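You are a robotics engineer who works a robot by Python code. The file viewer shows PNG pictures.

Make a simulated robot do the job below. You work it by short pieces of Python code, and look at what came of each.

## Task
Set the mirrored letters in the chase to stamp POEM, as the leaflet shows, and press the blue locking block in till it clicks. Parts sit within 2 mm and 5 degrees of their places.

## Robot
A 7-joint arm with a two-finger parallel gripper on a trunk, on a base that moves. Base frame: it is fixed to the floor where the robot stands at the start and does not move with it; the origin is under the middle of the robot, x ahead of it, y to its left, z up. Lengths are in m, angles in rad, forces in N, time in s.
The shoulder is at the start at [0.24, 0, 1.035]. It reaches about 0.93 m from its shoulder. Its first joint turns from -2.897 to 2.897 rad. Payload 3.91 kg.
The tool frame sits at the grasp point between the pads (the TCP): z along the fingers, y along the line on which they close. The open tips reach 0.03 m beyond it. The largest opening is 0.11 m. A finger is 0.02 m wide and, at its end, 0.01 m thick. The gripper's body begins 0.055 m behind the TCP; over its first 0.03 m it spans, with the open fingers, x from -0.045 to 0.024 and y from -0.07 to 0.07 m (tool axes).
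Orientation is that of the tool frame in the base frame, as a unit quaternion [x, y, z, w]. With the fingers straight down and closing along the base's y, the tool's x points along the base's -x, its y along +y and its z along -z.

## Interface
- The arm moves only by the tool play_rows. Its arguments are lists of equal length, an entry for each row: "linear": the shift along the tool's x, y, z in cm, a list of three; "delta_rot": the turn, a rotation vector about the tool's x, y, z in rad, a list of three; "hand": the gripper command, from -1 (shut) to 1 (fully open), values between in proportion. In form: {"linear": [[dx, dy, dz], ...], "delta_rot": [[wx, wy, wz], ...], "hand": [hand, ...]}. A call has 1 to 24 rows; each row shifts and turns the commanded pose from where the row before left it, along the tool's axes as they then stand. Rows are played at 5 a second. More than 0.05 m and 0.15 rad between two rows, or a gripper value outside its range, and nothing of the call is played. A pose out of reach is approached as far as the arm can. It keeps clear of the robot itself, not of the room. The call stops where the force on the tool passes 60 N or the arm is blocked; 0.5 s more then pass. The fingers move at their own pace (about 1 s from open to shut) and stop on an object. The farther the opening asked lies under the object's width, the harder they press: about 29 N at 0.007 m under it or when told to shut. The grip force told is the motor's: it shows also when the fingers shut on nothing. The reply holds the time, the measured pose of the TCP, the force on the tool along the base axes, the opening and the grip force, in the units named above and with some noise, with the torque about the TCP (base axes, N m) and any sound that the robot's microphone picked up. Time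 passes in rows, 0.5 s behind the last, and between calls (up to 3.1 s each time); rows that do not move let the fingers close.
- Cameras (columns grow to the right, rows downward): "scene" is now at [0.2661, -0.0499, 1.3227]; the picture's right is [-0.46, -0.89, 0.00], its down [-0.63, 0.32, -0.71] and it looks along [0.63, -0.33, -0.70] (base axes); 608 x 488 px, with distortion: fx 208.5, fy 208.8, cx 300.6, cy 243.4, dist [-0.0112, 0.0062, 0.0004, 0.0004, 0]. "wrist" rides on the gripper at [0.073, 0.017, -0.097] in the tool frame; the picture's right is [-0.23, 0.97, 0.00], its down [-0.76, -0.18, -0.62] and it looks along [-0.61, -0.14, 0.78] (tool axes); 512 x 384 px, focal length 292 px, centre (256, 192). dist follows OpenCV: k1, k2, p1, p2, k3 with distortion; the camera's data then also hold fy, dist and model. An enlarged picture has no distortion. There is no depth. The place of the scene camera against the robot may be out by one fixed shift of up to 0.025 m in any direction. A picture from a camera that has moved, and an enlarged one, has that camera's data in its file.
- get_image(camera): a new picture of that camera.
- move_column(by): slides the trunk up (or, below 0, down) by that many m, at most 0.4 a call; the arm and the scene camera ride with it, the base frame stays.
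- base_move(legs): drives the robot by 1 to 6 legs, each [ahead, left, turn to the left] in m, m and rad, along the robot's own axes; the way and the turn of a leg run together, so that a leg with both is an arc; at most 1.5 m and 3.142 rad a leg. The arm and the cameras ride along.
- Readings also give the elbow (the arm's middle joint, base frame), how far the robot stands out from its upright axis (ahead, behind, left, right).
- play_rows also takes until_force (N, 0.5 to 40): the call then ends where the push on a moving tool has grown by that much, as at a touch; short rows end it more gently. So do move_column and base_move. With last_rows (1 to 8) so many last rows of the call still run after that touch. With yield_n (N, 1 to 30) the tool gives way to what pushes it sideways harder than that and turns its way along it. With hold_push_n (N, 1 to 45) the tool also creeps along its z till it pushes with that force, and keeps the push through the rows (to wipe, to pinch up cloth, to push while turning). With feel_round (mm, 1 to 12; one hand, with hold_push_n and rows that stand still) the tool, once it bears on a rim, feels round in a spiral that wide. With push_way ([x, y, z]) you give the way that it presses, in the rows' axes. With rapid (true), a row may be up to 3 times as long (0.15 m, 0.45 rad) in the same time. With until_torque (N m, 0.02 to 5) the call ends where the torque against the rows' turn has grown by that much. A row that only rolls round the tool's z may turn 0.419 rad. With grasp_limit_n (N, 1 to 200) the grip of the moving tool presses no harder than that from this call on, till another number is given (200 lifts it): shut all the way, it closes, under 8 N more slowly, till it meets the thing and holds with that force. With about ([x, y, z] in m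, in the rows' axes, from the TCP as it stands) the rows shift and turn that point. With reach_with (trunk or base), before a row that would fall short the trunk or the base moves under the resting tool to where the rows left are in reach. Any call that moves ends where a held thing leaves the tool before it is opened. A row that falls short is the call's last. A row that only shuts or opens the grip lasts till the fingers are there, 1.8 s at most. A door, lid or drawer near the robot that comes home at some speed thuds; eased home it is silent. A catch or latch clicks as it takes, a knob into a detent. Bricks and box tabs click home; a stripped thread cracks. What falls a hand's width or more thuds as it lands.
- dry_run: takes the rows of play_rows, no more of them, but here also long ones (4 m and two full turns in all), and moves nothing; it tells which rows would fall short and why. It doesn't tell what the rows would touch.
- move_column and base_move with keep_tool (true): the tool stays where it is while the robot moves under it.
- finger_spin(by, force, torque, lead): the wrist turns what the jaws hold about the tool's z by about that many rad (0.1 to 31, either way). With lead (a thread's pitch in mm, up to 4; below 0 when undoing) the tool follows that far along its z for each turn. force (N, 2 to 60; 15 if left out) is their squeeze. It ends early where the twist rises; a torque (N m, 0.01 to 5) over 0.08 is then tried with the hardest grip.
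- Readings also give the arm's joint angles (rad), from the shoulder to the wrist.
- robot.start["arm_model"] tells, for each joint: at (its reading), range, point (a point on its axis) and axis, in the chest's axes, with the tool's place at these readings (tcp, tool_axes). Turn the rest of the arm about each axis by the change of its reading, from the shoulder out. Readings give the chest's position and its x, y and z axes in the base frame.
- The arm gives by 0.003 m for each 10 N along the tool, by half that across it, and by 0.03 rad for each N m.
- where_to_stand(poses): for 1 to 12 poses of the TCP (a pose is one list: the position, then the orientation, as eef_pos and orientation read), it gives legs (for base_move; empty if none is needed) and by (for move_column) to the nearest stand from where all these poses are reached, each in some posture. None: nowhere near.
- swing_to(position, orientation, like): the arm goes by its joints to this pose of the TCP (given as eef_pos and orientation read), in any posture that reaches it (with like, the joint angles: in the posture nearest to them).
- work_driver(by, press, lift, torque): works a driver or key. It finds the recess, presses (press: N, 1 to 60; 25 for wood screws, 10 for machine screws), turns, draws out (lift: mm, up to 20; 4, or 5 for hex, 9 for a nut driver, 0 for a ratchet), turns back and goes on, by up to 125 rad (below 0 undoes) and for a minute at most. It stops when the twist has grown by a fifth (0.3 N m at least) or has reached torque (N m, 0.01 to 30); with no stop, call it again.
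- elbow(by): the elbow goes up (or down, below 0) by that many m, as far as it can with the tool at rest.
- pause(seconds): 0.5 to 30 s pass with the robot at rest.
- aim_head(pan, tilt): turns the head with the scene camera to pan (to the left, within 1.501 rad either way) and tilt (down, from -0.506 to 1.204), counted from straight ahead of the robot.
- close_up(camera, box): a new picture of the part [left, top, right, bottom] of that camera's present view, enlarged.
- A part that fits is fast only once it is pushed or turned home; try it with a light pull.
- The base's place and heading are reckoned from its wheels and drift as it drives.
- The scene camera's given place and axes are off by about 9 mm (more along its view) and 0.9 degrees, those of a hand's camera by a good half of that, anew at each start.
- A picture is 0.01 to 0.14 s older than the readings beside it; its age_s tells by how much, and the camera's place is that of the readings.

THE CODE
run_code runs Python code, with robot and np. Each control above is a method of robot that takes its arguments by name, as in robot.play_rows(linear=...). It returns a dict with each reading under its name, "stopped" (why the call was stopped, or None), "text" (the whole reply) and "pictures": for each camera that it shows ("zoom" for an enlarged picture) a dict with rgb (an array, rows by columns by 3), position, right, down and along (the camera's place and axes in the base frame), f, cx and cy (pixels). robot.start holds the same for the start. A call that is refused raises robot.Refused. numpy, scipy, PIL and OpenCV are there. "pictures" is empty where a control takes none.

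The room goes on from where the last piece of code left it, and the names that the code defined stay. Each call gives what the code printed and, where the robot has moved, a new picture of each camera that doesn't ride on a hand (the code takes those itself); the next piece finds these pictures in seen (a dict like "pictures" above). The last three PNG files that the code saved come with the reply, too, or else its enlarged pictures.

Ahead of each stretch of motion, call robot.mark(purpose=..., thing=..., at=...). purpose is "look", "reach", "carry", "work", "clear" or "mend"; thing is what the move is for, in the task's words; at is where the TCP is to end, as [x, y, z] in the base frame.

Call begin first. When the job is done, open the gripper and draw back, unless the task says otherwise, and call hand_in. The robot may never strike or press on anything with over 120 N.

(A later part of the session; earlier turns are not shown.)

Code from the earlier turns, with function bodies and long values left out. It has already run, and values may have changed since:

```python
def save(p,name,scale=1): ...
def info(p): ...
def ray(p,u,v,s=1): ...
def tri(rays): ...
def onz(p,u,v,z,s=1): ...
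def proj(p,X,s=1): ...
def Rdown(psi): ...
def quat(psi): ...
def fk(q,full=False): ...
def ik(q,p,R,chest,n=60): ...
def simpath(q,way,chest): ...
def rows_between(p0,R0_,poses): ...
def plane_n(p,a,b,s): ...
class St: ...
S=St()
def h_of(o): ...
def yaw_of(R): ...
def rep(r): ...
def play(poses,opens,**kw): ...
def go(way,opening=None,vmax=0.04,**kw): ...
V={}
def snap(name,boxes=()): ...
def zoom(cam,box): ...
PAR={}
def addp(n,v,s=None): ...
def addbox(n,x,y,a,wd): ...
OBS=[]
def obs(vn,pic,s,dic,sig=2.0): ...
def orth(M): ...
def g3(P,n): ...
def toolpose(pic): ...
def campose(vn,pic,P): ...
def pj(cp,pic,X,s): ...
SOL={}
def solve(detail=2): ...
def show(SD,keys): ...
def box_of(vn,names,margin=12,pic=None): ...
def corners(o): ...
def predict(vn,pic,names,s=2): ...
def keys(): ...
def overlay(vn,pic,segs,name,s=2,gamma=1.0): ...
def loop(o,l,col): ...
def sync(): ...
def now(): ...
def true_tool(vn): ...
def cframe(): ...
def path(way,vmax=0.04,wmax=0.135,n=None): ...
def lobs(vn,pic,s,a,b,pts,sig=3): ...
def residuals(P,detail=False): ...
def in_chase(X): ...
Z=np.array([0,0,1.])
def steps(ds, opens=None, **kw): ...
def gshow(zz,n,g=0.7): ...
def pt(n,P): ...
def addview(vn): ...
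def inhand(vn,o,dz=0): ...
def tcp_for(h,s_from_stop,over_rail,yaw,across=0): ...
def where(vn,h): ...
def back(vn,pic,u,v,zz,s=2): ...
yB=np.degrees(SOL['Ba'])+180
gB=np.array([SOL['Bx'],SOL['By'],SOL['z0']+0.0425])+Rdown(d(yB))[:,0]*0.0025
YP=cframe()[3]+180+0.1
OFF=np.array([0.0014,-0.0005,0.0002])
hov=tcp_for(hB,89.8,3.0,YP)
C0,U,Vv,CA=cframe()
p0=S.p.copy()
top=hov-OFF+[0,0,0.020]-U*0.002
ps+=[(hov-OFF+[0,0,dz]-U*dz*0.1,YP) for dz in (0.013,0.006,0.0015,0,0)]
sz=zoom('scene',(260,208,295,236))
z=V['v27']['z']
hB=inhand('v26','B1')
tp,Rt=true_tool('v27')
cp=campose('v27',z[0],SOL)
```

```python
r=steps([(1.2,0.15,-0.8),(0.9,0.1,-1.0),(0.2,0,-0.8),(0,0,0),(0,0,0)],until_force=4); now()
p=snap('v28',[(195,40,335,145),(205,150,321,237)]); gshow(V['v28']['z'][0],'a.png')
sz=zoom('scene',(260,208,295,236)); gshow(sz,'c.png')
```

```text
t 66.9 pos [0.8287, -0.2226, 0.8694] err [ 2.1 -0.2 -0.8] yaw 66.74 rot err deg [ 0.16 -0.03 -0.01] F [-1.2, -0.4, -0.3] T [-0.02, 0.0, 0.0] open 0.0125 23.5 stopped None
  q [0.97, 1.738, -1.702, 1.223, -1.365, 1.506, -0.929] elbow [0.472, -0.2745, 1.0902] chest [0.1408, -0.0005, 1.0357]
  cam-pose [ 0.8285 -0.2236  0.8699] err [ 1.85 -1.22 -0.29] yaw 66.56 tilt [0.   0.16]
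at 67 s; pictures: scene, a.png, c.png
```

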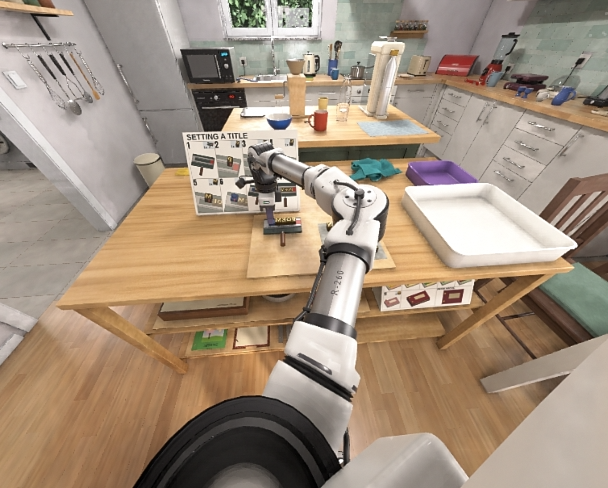

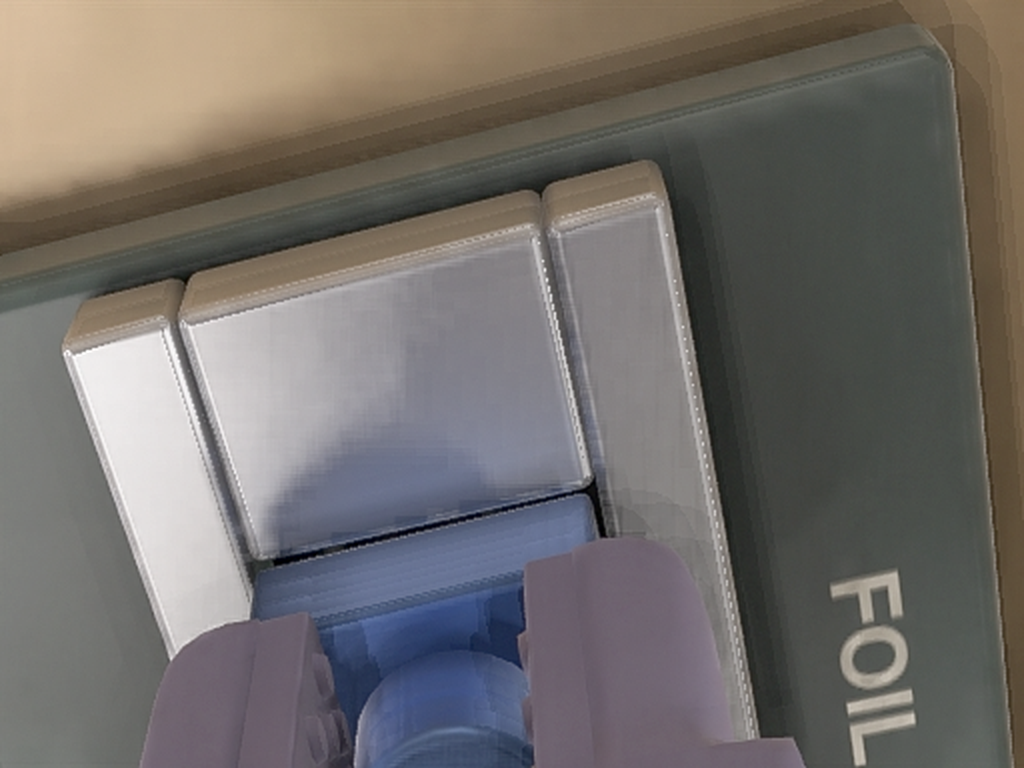

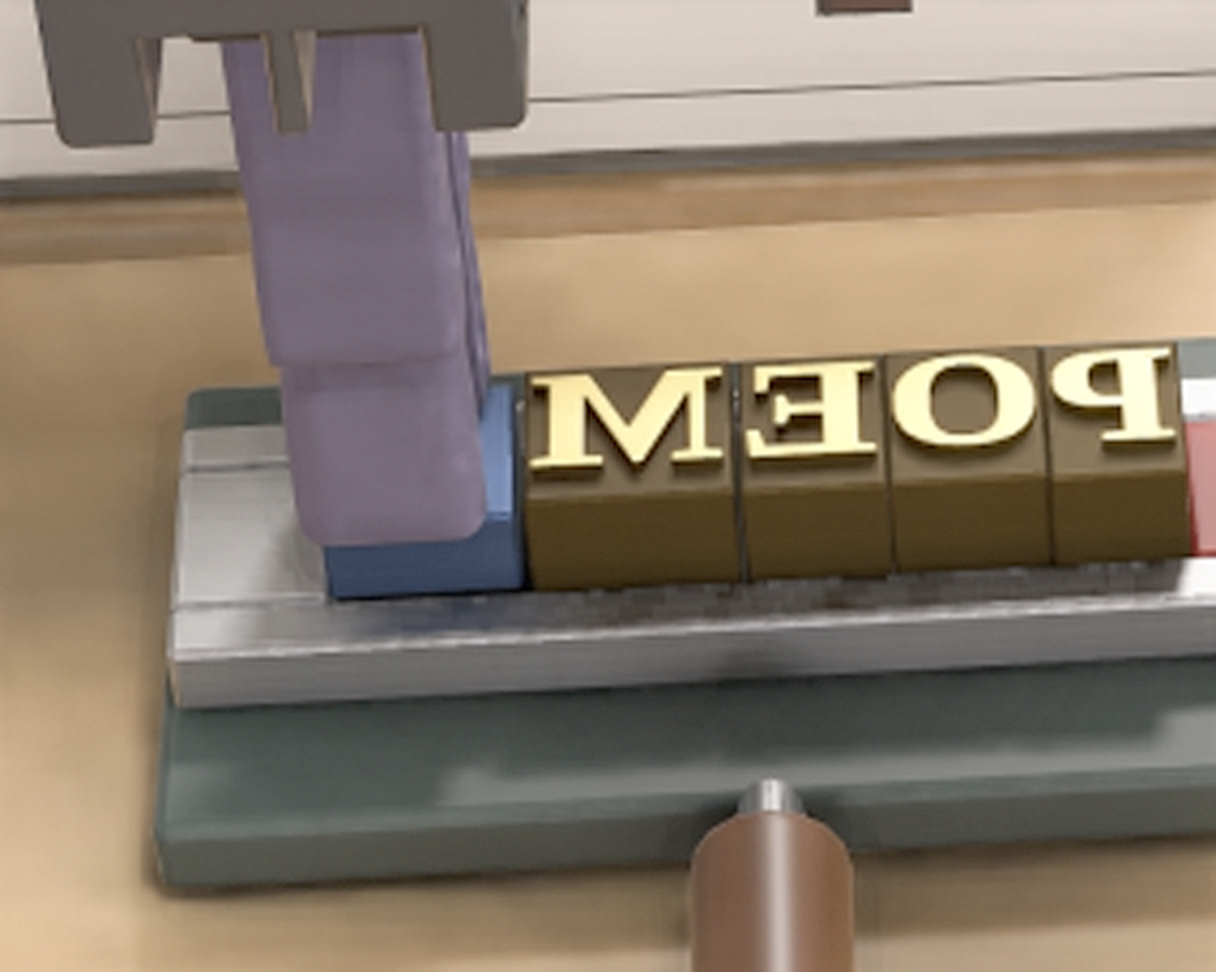

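```python
z=V['v28']['z']
lobs('v28',z[0],2,'C.tfl','C.tfr',[(596,481),(607,535)])
lobs('v28',z[0],2,'C.ofl','C.ofr',[(672,215),(758,736)])
lobs('v28',z[0],2,'C.onl','C.onr',[(72,380),(168,659)])
lobs('v28',z[0],2,'C.tnl','C.tfl',[(268,561),(585,486)],3)
obs('v28',z[0],2,{'C.onl':(61,351),'C.ofl':(668,195)},4)
SD=solve(3); hB=inhand('v26','B1'); w_=where('v28',hB)
du=float(np.clip(w_[0]-87.3,-0.6,0.6)); dv=float(np.clip(-w_[1],-0.3,0.3)); print(du,dv)
robot.mark(purpose='work',thing='blue locking block',at=tcp_for(hB,87.3,-8.4,YP).tolist())
r=steps([(du,dv,-0.6),(0,0,-1),(0,0,-1),(0,0,-1.2),(0,0,-1.2),(0,0,-1),(0,0,-1),(0,0,-1),(0,0,-1),(0,0,-1),(0,0,-0.7)],until_force=6); print(r['text']); now()
p=snap('v29',[(195,40,335,145),(205,150,321,237)]); gshow(V['v29']['z'][0],'a.png')
sz=zoom('scene',(260,208,295,236)); gshow(sz,'c.png')
```

```text
v0 B.knob [7.1 2.4]
s1 M.tnl [ 6.8 -0.8]
rms 0.518990977055237
in hand [-2.5396 -0.1898 41.736 ] 0.32612909745586194 true-cmd [-243.5134  -68.8711  -20.5482]
foot: from stop, across, over rail [87.69 -0.2   0.25] yaw rel -0.06 true-cmd [ 1.1798 -0.3611  0.0535]
0.39000000000000057 0.2
t 69.4 pos [0.8288, -0.2229, 0.8636] err [ 2.2 -0.1  4.1] yaw 66.74 rot err deg [ 0.16 -0.03 -0.01] F [1.0, 0.6, 3.8] T [0.0, -0.07, 0.02] open 0.0125 23.4 stopped None
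  q [0.969, 1.728, -1.709, 1.222, -1.372, 1.496, -0.929] elbow [0.4726, -0.2717, 1.0902] chest [0.1405, -0.0004, 1.0358]
clock: 69.4
eef_pos: [0.8288, -0.2229, 0.8636]
orientation: [0.835, 0.55, 0.001, -0.001]
wrist_force: [1.0, 0.6, 3.8]
ft_torque: [0.0, -0.07, 0.02]
opening: 0.0125
grip_force: 23.4
joint angles: [0.969, 1.728, -1.709, 1.222, -1.372, 1.496, -0.929]
elbow: [0.4726, -0.2717, 1.0902]
joints allow a turn about the tool's z of: [4.014, -2.094]
trunk travel left (down, up): [-0.551, 0.132]
robot x, y, heading: [0.0005, -0.001, -0.001]
stands out: [0.897, 0.34, 0.34, 0.344]
chest position: [0.1405, -0.0004, 1.0358]
chest axes: [[1.0, 0.0001, 0.0004], [-0.0001, 1.0, -0.0001], [-0.0004, 0.0001, 1.0]]
head pan, tilt: [-0.48, 0.782]
  cam-pose [ 0.8284 -0.2235  0.8617] err [ 1.72 -0.73  2.16] yaw 66.61 tilt [0.15 0.1 ]
at 69 s; pictures: scene, a.png, c.png
```

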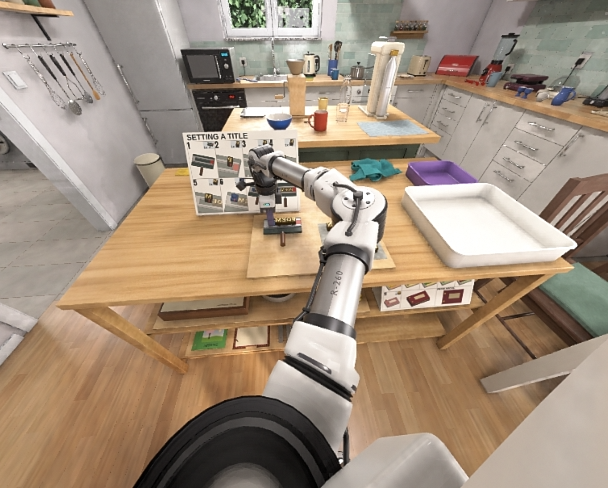

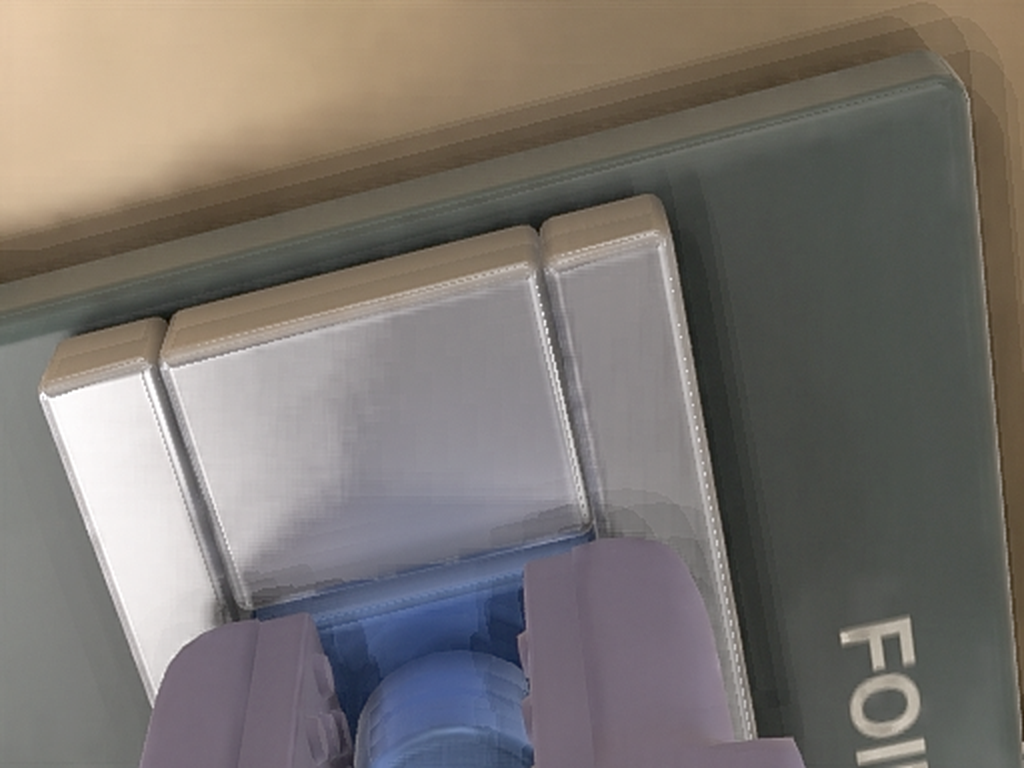

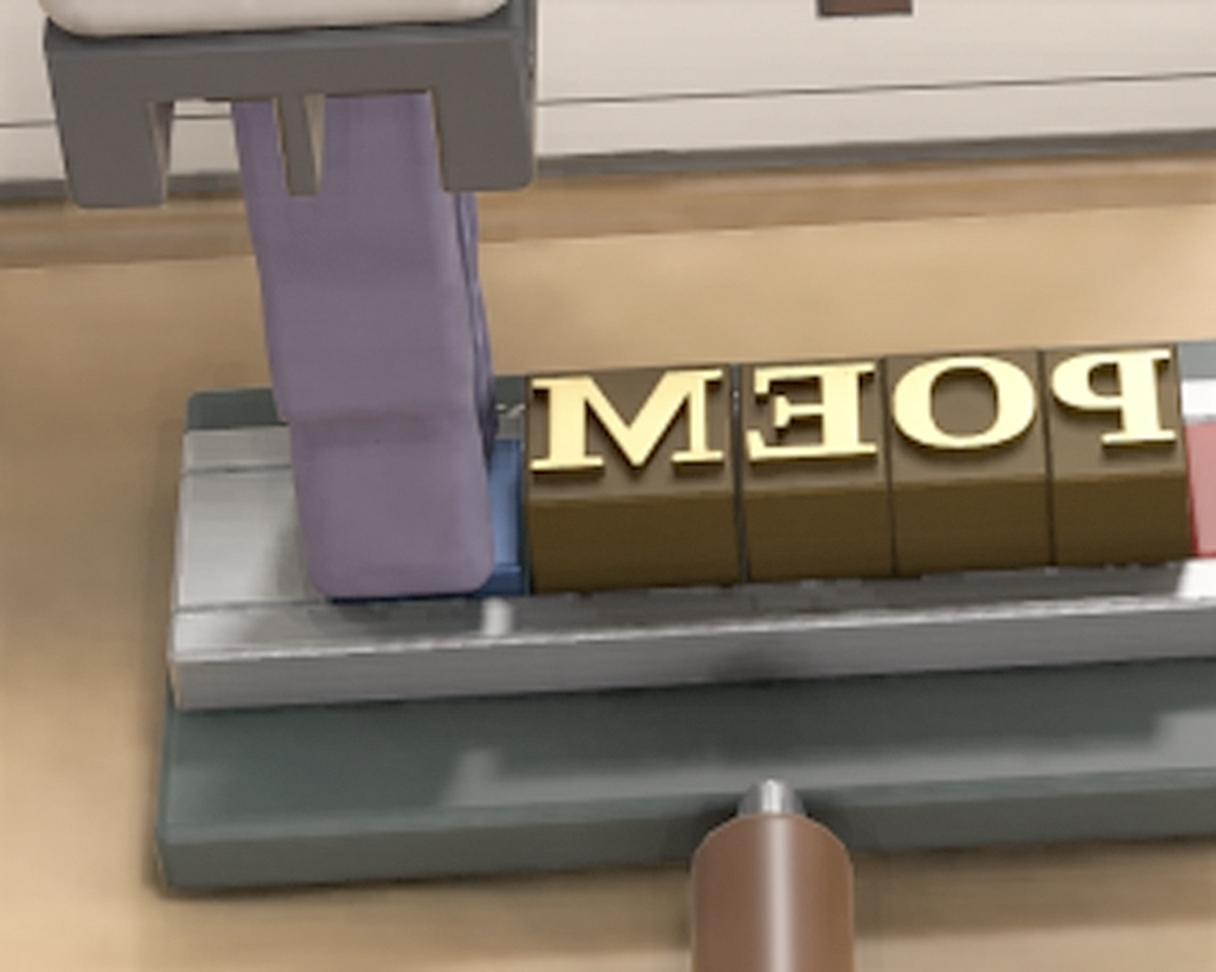

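```python
r=steps([(0,0,-1.2)]*5+[(0,0,0)]*2,until_force=20); print(r['text']); now()
p=snap('v30',[(195,40,335,145),(205,150,321,237)]); gshow(V['v30']['z'][0],'a.png')
sz=zoom('scene',(260,208,295,236)); gshow(sz,'c.png')
```

```text
t 71.0 pos [0.8281, -0.2231, 0.8624] err [ 1.5 -0.3  8.9] yaw 66.74 rot err deg [ 0.06 -0.1  -0.01] F [-3.5, 0.9, 15.3] T [-0.01, 0.1, 0.04] open 0.0125 23.6 stopped None
  q [0.967, 1.724, -1.71, 1.22, -1.375, 1.494, -0.929] elbow [0.4743, -0.2751, 1.0873] chest [0.1396, 0.0003, 1.036]
clock: 71.0
eef_pos: [0.8281, -0.2231, 0.8624]
orientation: [0.835, 0.55, 0.001, 0.0]
wrist_force: [-3.5, 0.9, 15.3]
mean force: [-3.83, 0.18, 14.5]
ft_torque: [-0.01, 0.1, 0.04]
opening: 0.0125
grip_force: 23.6
joint angles: [0.967, 1.724, -1.71, 1.22, -1.375, 1.494, -0.929]
elbow: [0.4743, -0.2751, 1.0873]
joints allow a turn about the tool's z of: [4.014, -2.094]
trunk travel left (down, up): [-0.551, 0.132]
robot x, y, heading: [0.0005, -0.001, -0.001]
stands out: [0.897, 0.34, 0.34, 0.343]
chest position: [0.1396, 0.0003, 1.036]
chest axes: [[1.0, 0.0, 0.0016], [0.0, 1.0, -0.0004], [-0.0016, 0.0004, 1.0]]
head pan, tilt: [-0.48, 0.782]
heard: snap
  cam-pose [ 0.8275 -0.2223  0.8623] err [0.89 0.47 8.74] yaw 66.46 tilt [-0.02  0.14]
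at 71 s; pictures: scene, a.png, c.png
```

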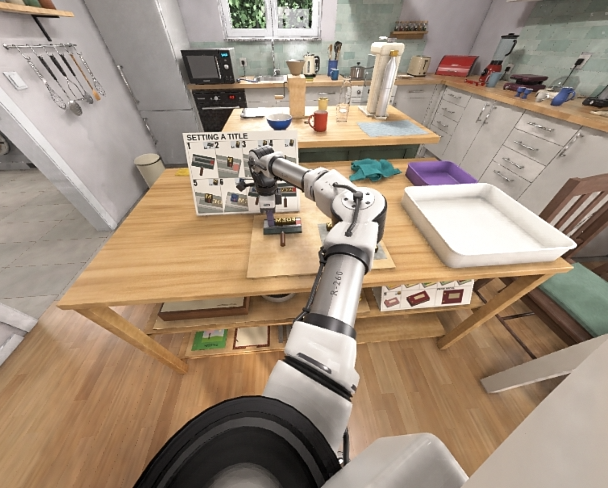

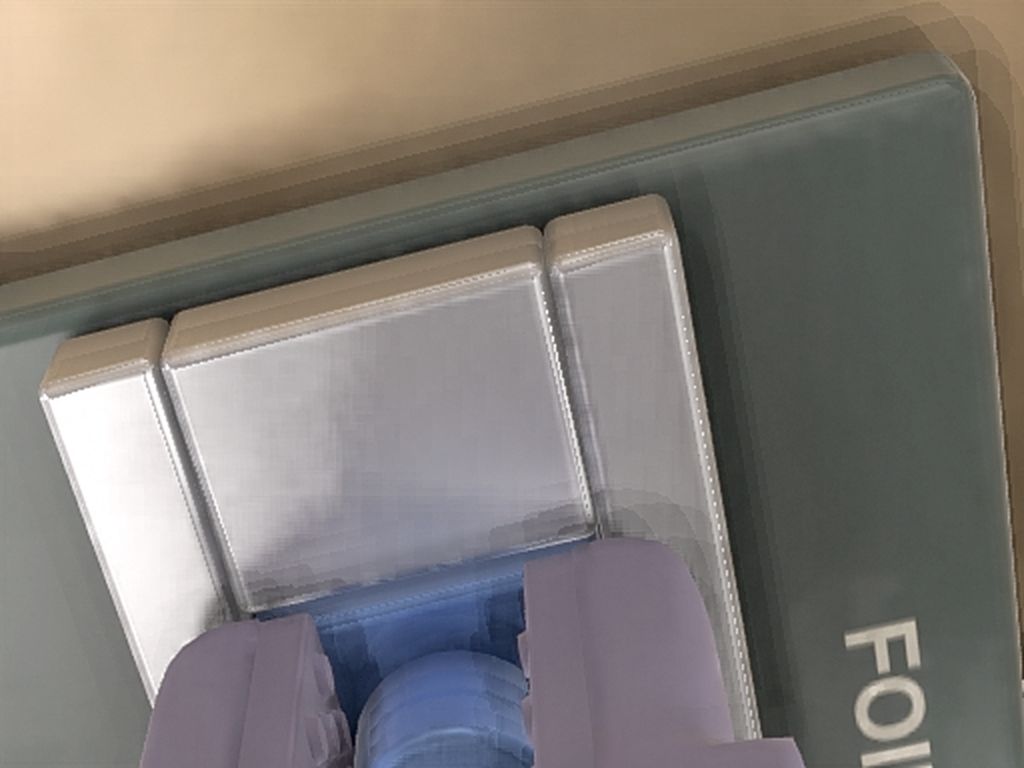

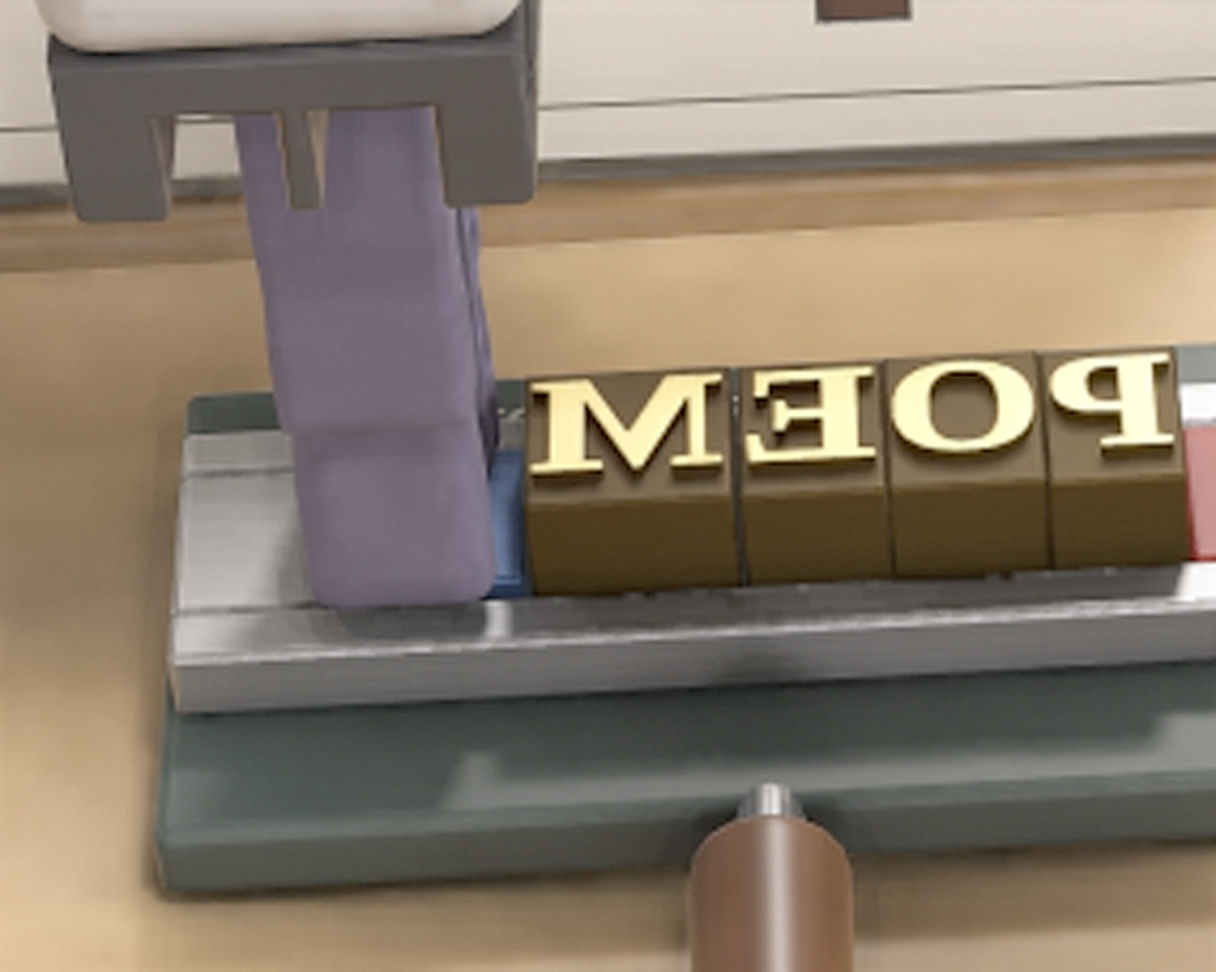

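```python
robot.mark(purpose='work',thing='blue locking block',at=tcp_for(hB,87.3,-8.2,YP).tolist())
r=steps([(0,0,3),(0,0,3),(0,0,2.5),(0,0,1.2),(0,0,1.0),(0,0,0),(0,0,0),(0,0,0)]); print(r['text']); now()
p=snap('v31',[(195,40,335,145),(205,150,321,237)]); gshow(V['v31']['z'][0],'a.png')
sz=zoom('scene',(260,208,295,236)); gshow(sz,'c.png')
```

```text
t 72.7 pos [0.8282, -0.2232, 0.8625] err [ 1.6 -0.4 -1.7] yaw 66.74 rot err deg [ 0.16 -0.03 -0.01] F [-1.2, 0.3, -8.4] T [0.0, -0.04, -0.02] open 0.0125 23.6 stopped None
  q [0.972, 1.728, -1.709, 1.227, -1.372, 1.496, -0.927] elbow [0.4681, -0.2721, 1.0883] chest [0.1398, -0.001, 1.0354]
clock: 72.7
eef_pos: [0.8282, -0.2232, 0.8625]
orientation: [0.835, 0.55, 0.001, -0.001]
wrist_force: [-1.2, 0.3, -8.4]
mean force: [-0.66, 0.54, -7.55]
ft_torque: [0.0, -0.04, -0.02]
opening: 0.0125
grip_force: 23.6
joint angles: [0.972, 1.728, -1.709, 1.227, -1.372, 1.496, -0.927]
elbow: [0.4681, -0.2721, 1.0883]
joints allow a turn about the tool's z of: [4.014, -2.094]
trunk travel left (down, up): [-0.551, 0.132]
robot x, y, heading: [0.0005, -0.001, -0.001]
stands out: [0.897, 0.34, 0.34, 0.345]
chest position: [0.1398, -0.001, 1.0354]
chest axes: [[1.0, 0.0, -0.0006], [0.0, 1.0, 0.0002], [0.0006, -0.0002, 1.0]]
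head pan, tilt: [-0.48, 0.782]
  cam-pose [ 0.8276 -0.2224  0.8622] err [ 0.96  0.41 -1.99] yaw 66.46 tilt [-0.09  0.23]
at 73 s; pictures: scene, a.png, c.png
```

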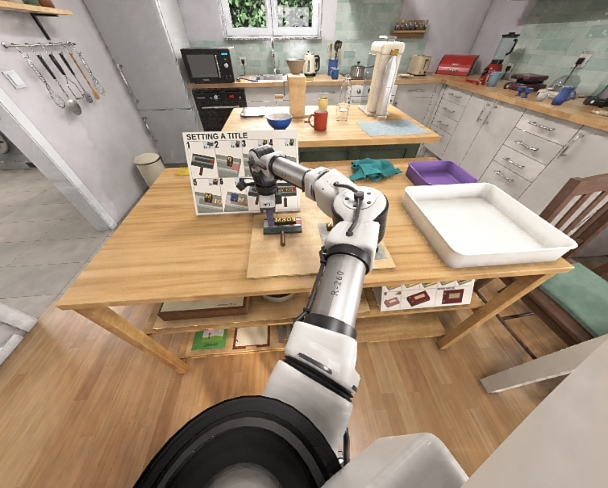

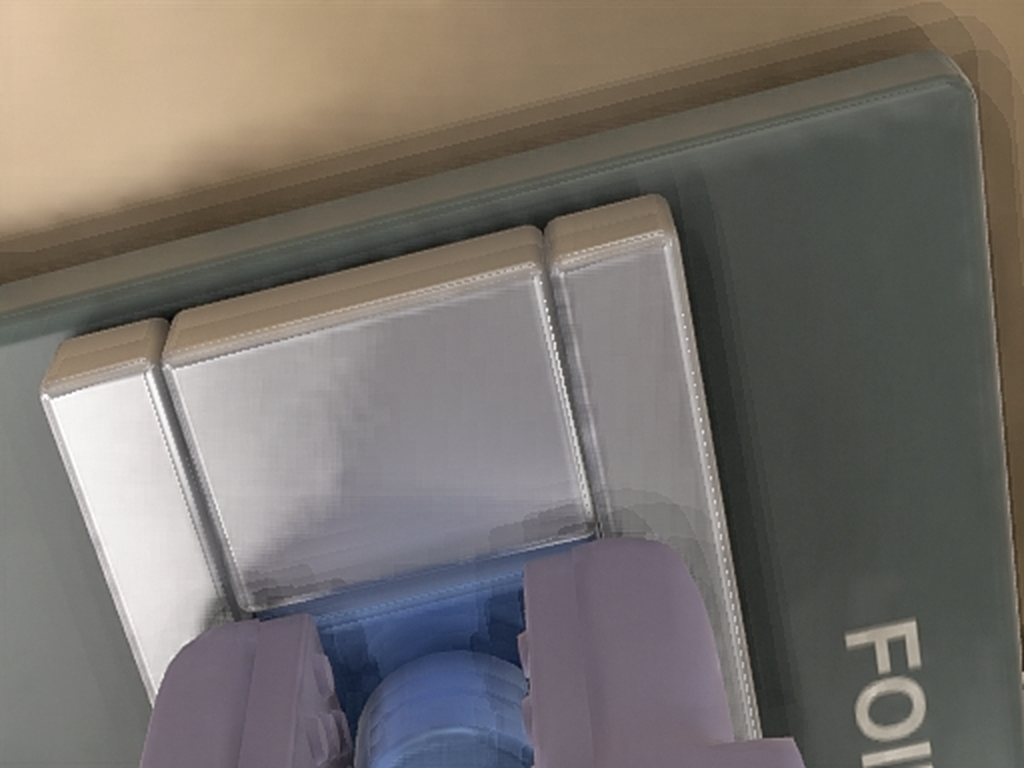

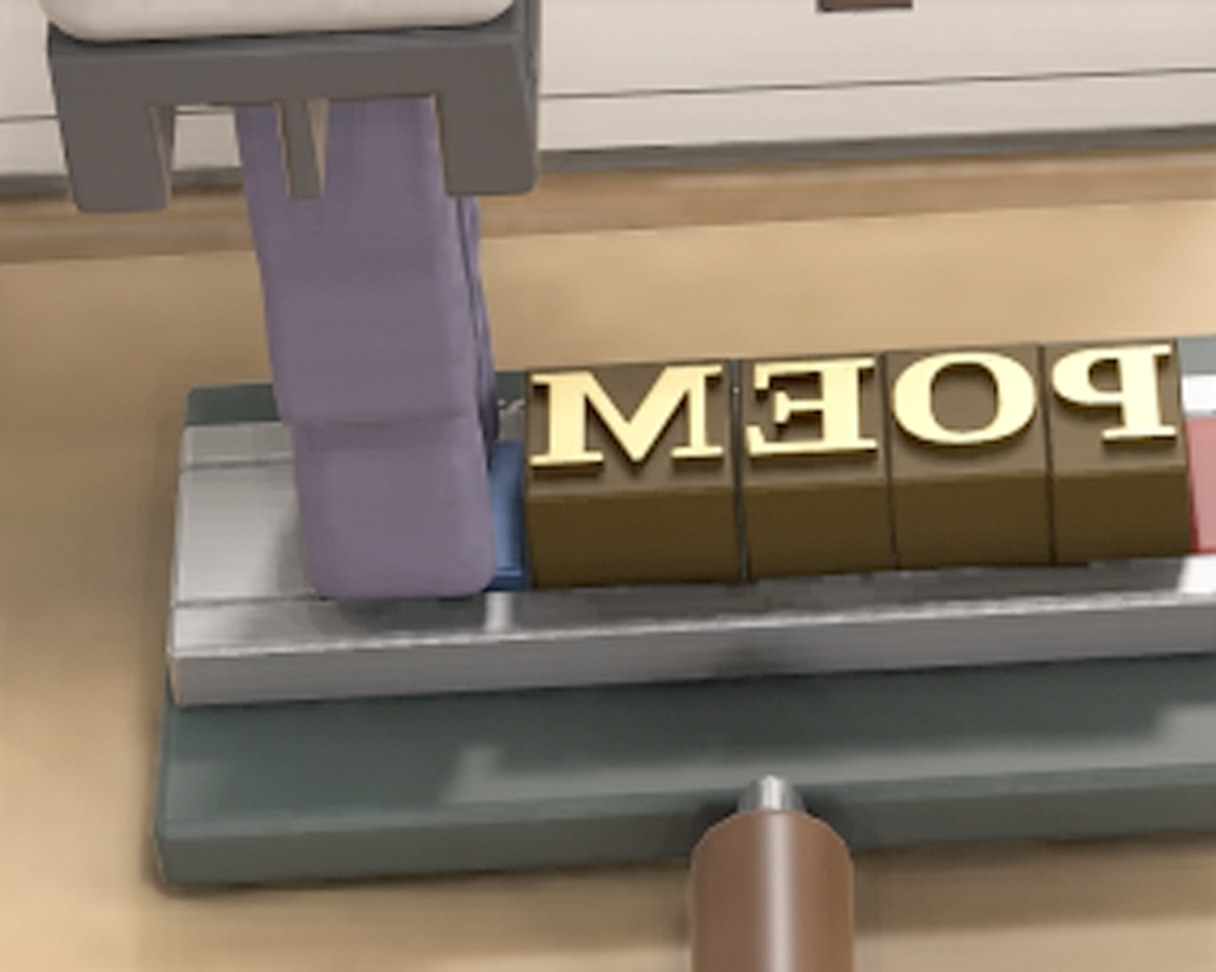

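```python
C0,U,Vv,CA=cframe()
end=S.p+Z*0.14-Vv*0.10-U*0.02
robot.mark(purpose='clear',thing='blue locking block',at=end.tolist())
r=steps([(0,0,-2.5),(0,0,0),(0,0,5),(0,0,12),(0,0,16)],opens=[0.0,0.030,0.030,0.034,0.05])
p=snap('v32',[(175,20,375,170),(190,100,350,220)]); gshow(V['v32']['z'][0],'a.png')
r=go([(S.p+Z*0.05-Vv*0.025-U*0.005,S.psi),(end,S.psi)],opening=0.11,vmax=0.035); print(r['text'])
fz=zoom('scene',(260,208,306,245)); gshow(fz,'b.png',0.85)
fz2=zoom('scene',(240,170,400,290)); save(fz2,'c.png',2)
```

```text
t 74.6 pos [0.8295, -0.222, 0.8966] err [2.9 0.8 1.9] yaw 66.74 rot err deg [ 0.32 -0.07 -0.01] F [0.5, 0.2, 0.2] T [0.0, -0.02, -0.02] open 0.0497 0.1 stopped None
  q [0.965, 1.77, -1.679, 1.206, -1.342, 1.541, -0.935] elbow [0.47, -0.272, 1.1052] chest [0.1393, -0.0009, 1.0355]
t 76.2 pos [0.7434, -0.1656, 1.0055] err [ 0.6 -0.8  1.3] yaw 66.59 rot err deg [-0.16  0.03 -0.17] F [0.6, 0.3, 0.2] T [0.0, -0.04, 0.02] open 0.1097 0.0 stopped None
  q [1.154, 1.955, -1.499, 1.574, -1.187, 1.637, -0.716] elbow [0.404, -0.2921, 1.1739] chest [0.1393, -0.0009, 1.0356]
clock: 76.2
eef_pos: [0.7434, -0.1656, 1.0055]
orientation: [0.836, 0.549, -0.001, 0.001]
wrist_force: [0.6, 0.3, 0.2]
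ft_torque: [0.0, -0.04, 0.02]
opening: 0.1097
grip_force: 0.0
joint angles: [1.154, 1.955, -1.499, 1.574, -1.187, 1.637, -0.716]
elbow: [0.404, -0.2921, 1.1739]
joints allow a turn about the tool's z of: [3.665, -2.269]
trunk travel left (down, up): [-0.551, 0.132]
robot x, y, heading: [0.0005, -0.001, -0.001]
stands out: [0.813, 0.34, 0.34, 0.364]
chest position: [0.1393, -0.0009, 1.0356]
chest axes: [[1.0, 0.0, 0.0001], [0.0, 1.0, 0.0], [-0.0001, 0.0, 1.0]]
head pan, tilt: [-0.48, 0.782]
at 76 s; pictures: scene, a.png, b.png, c.png
```

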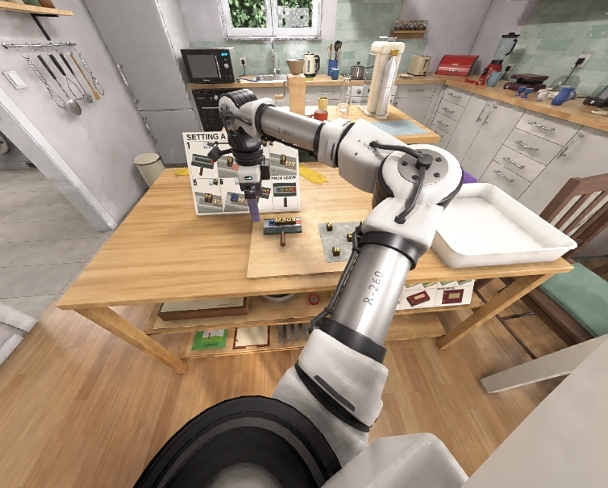

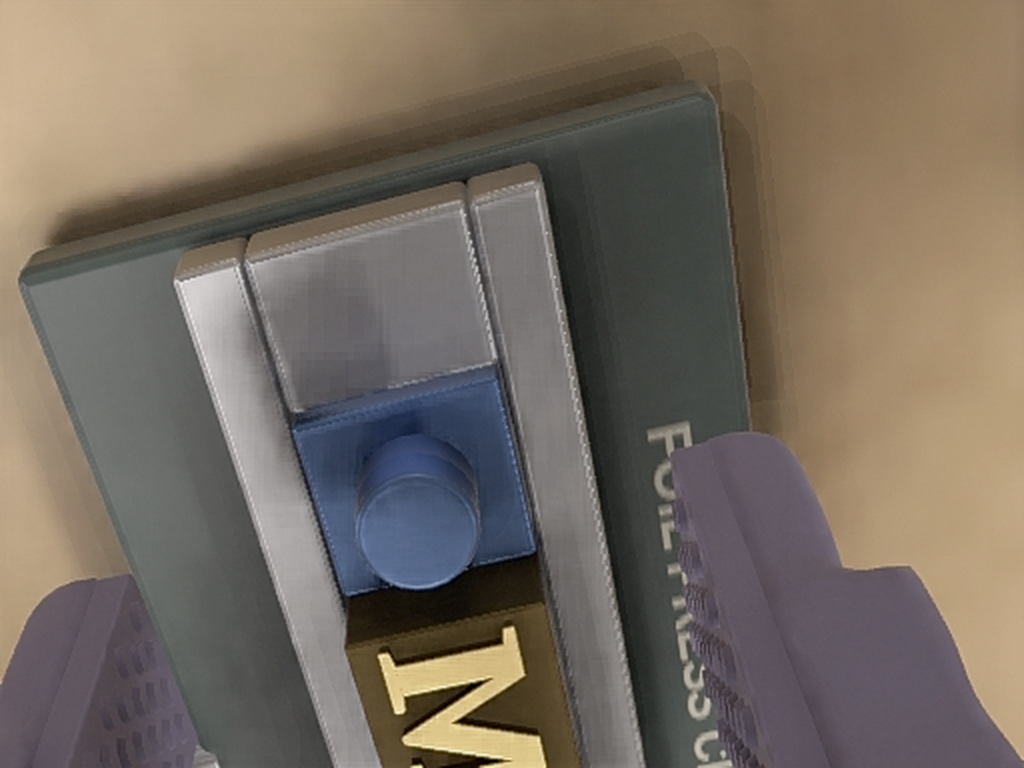

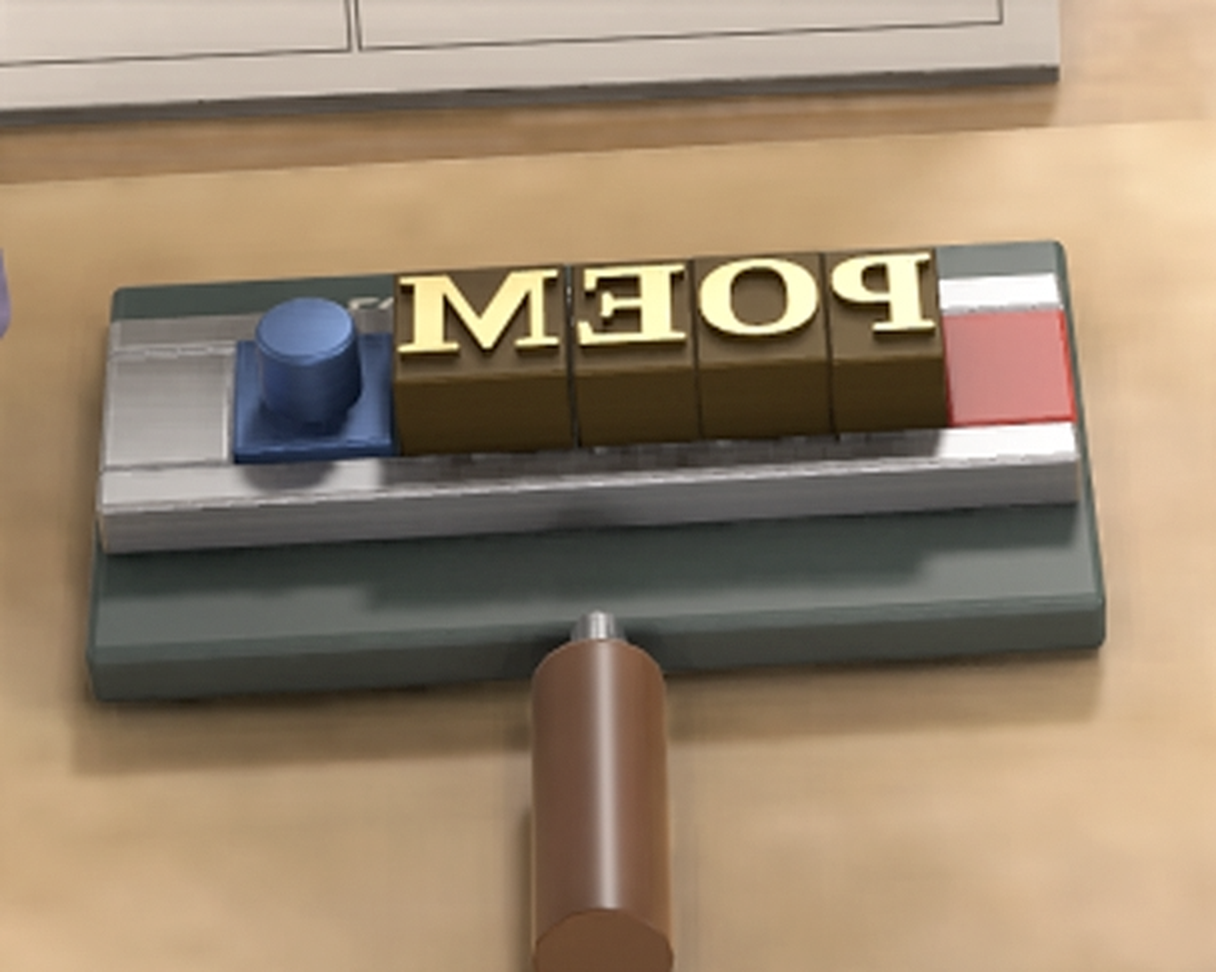

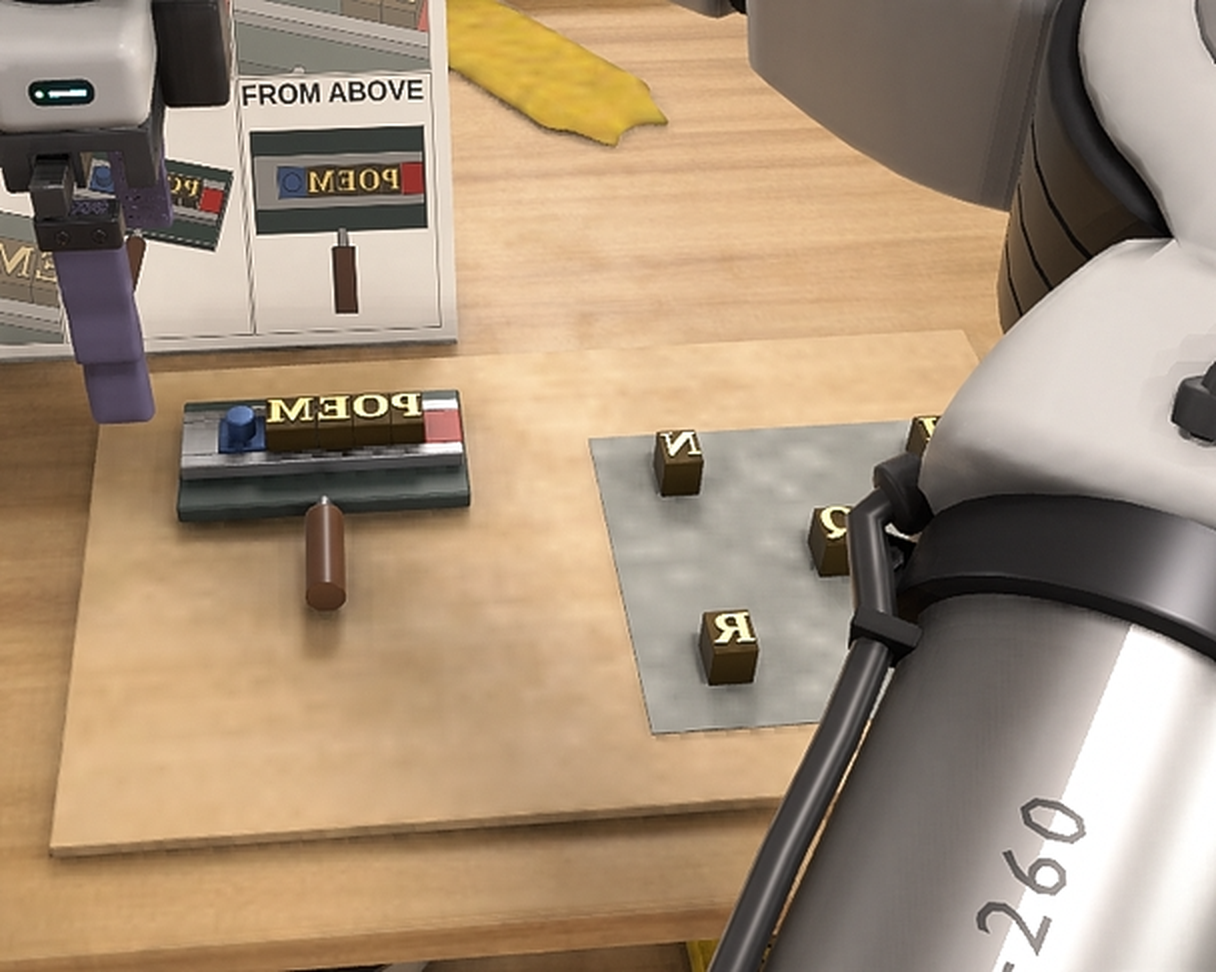

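Request:
hand_in()

```text
Handed in.
```

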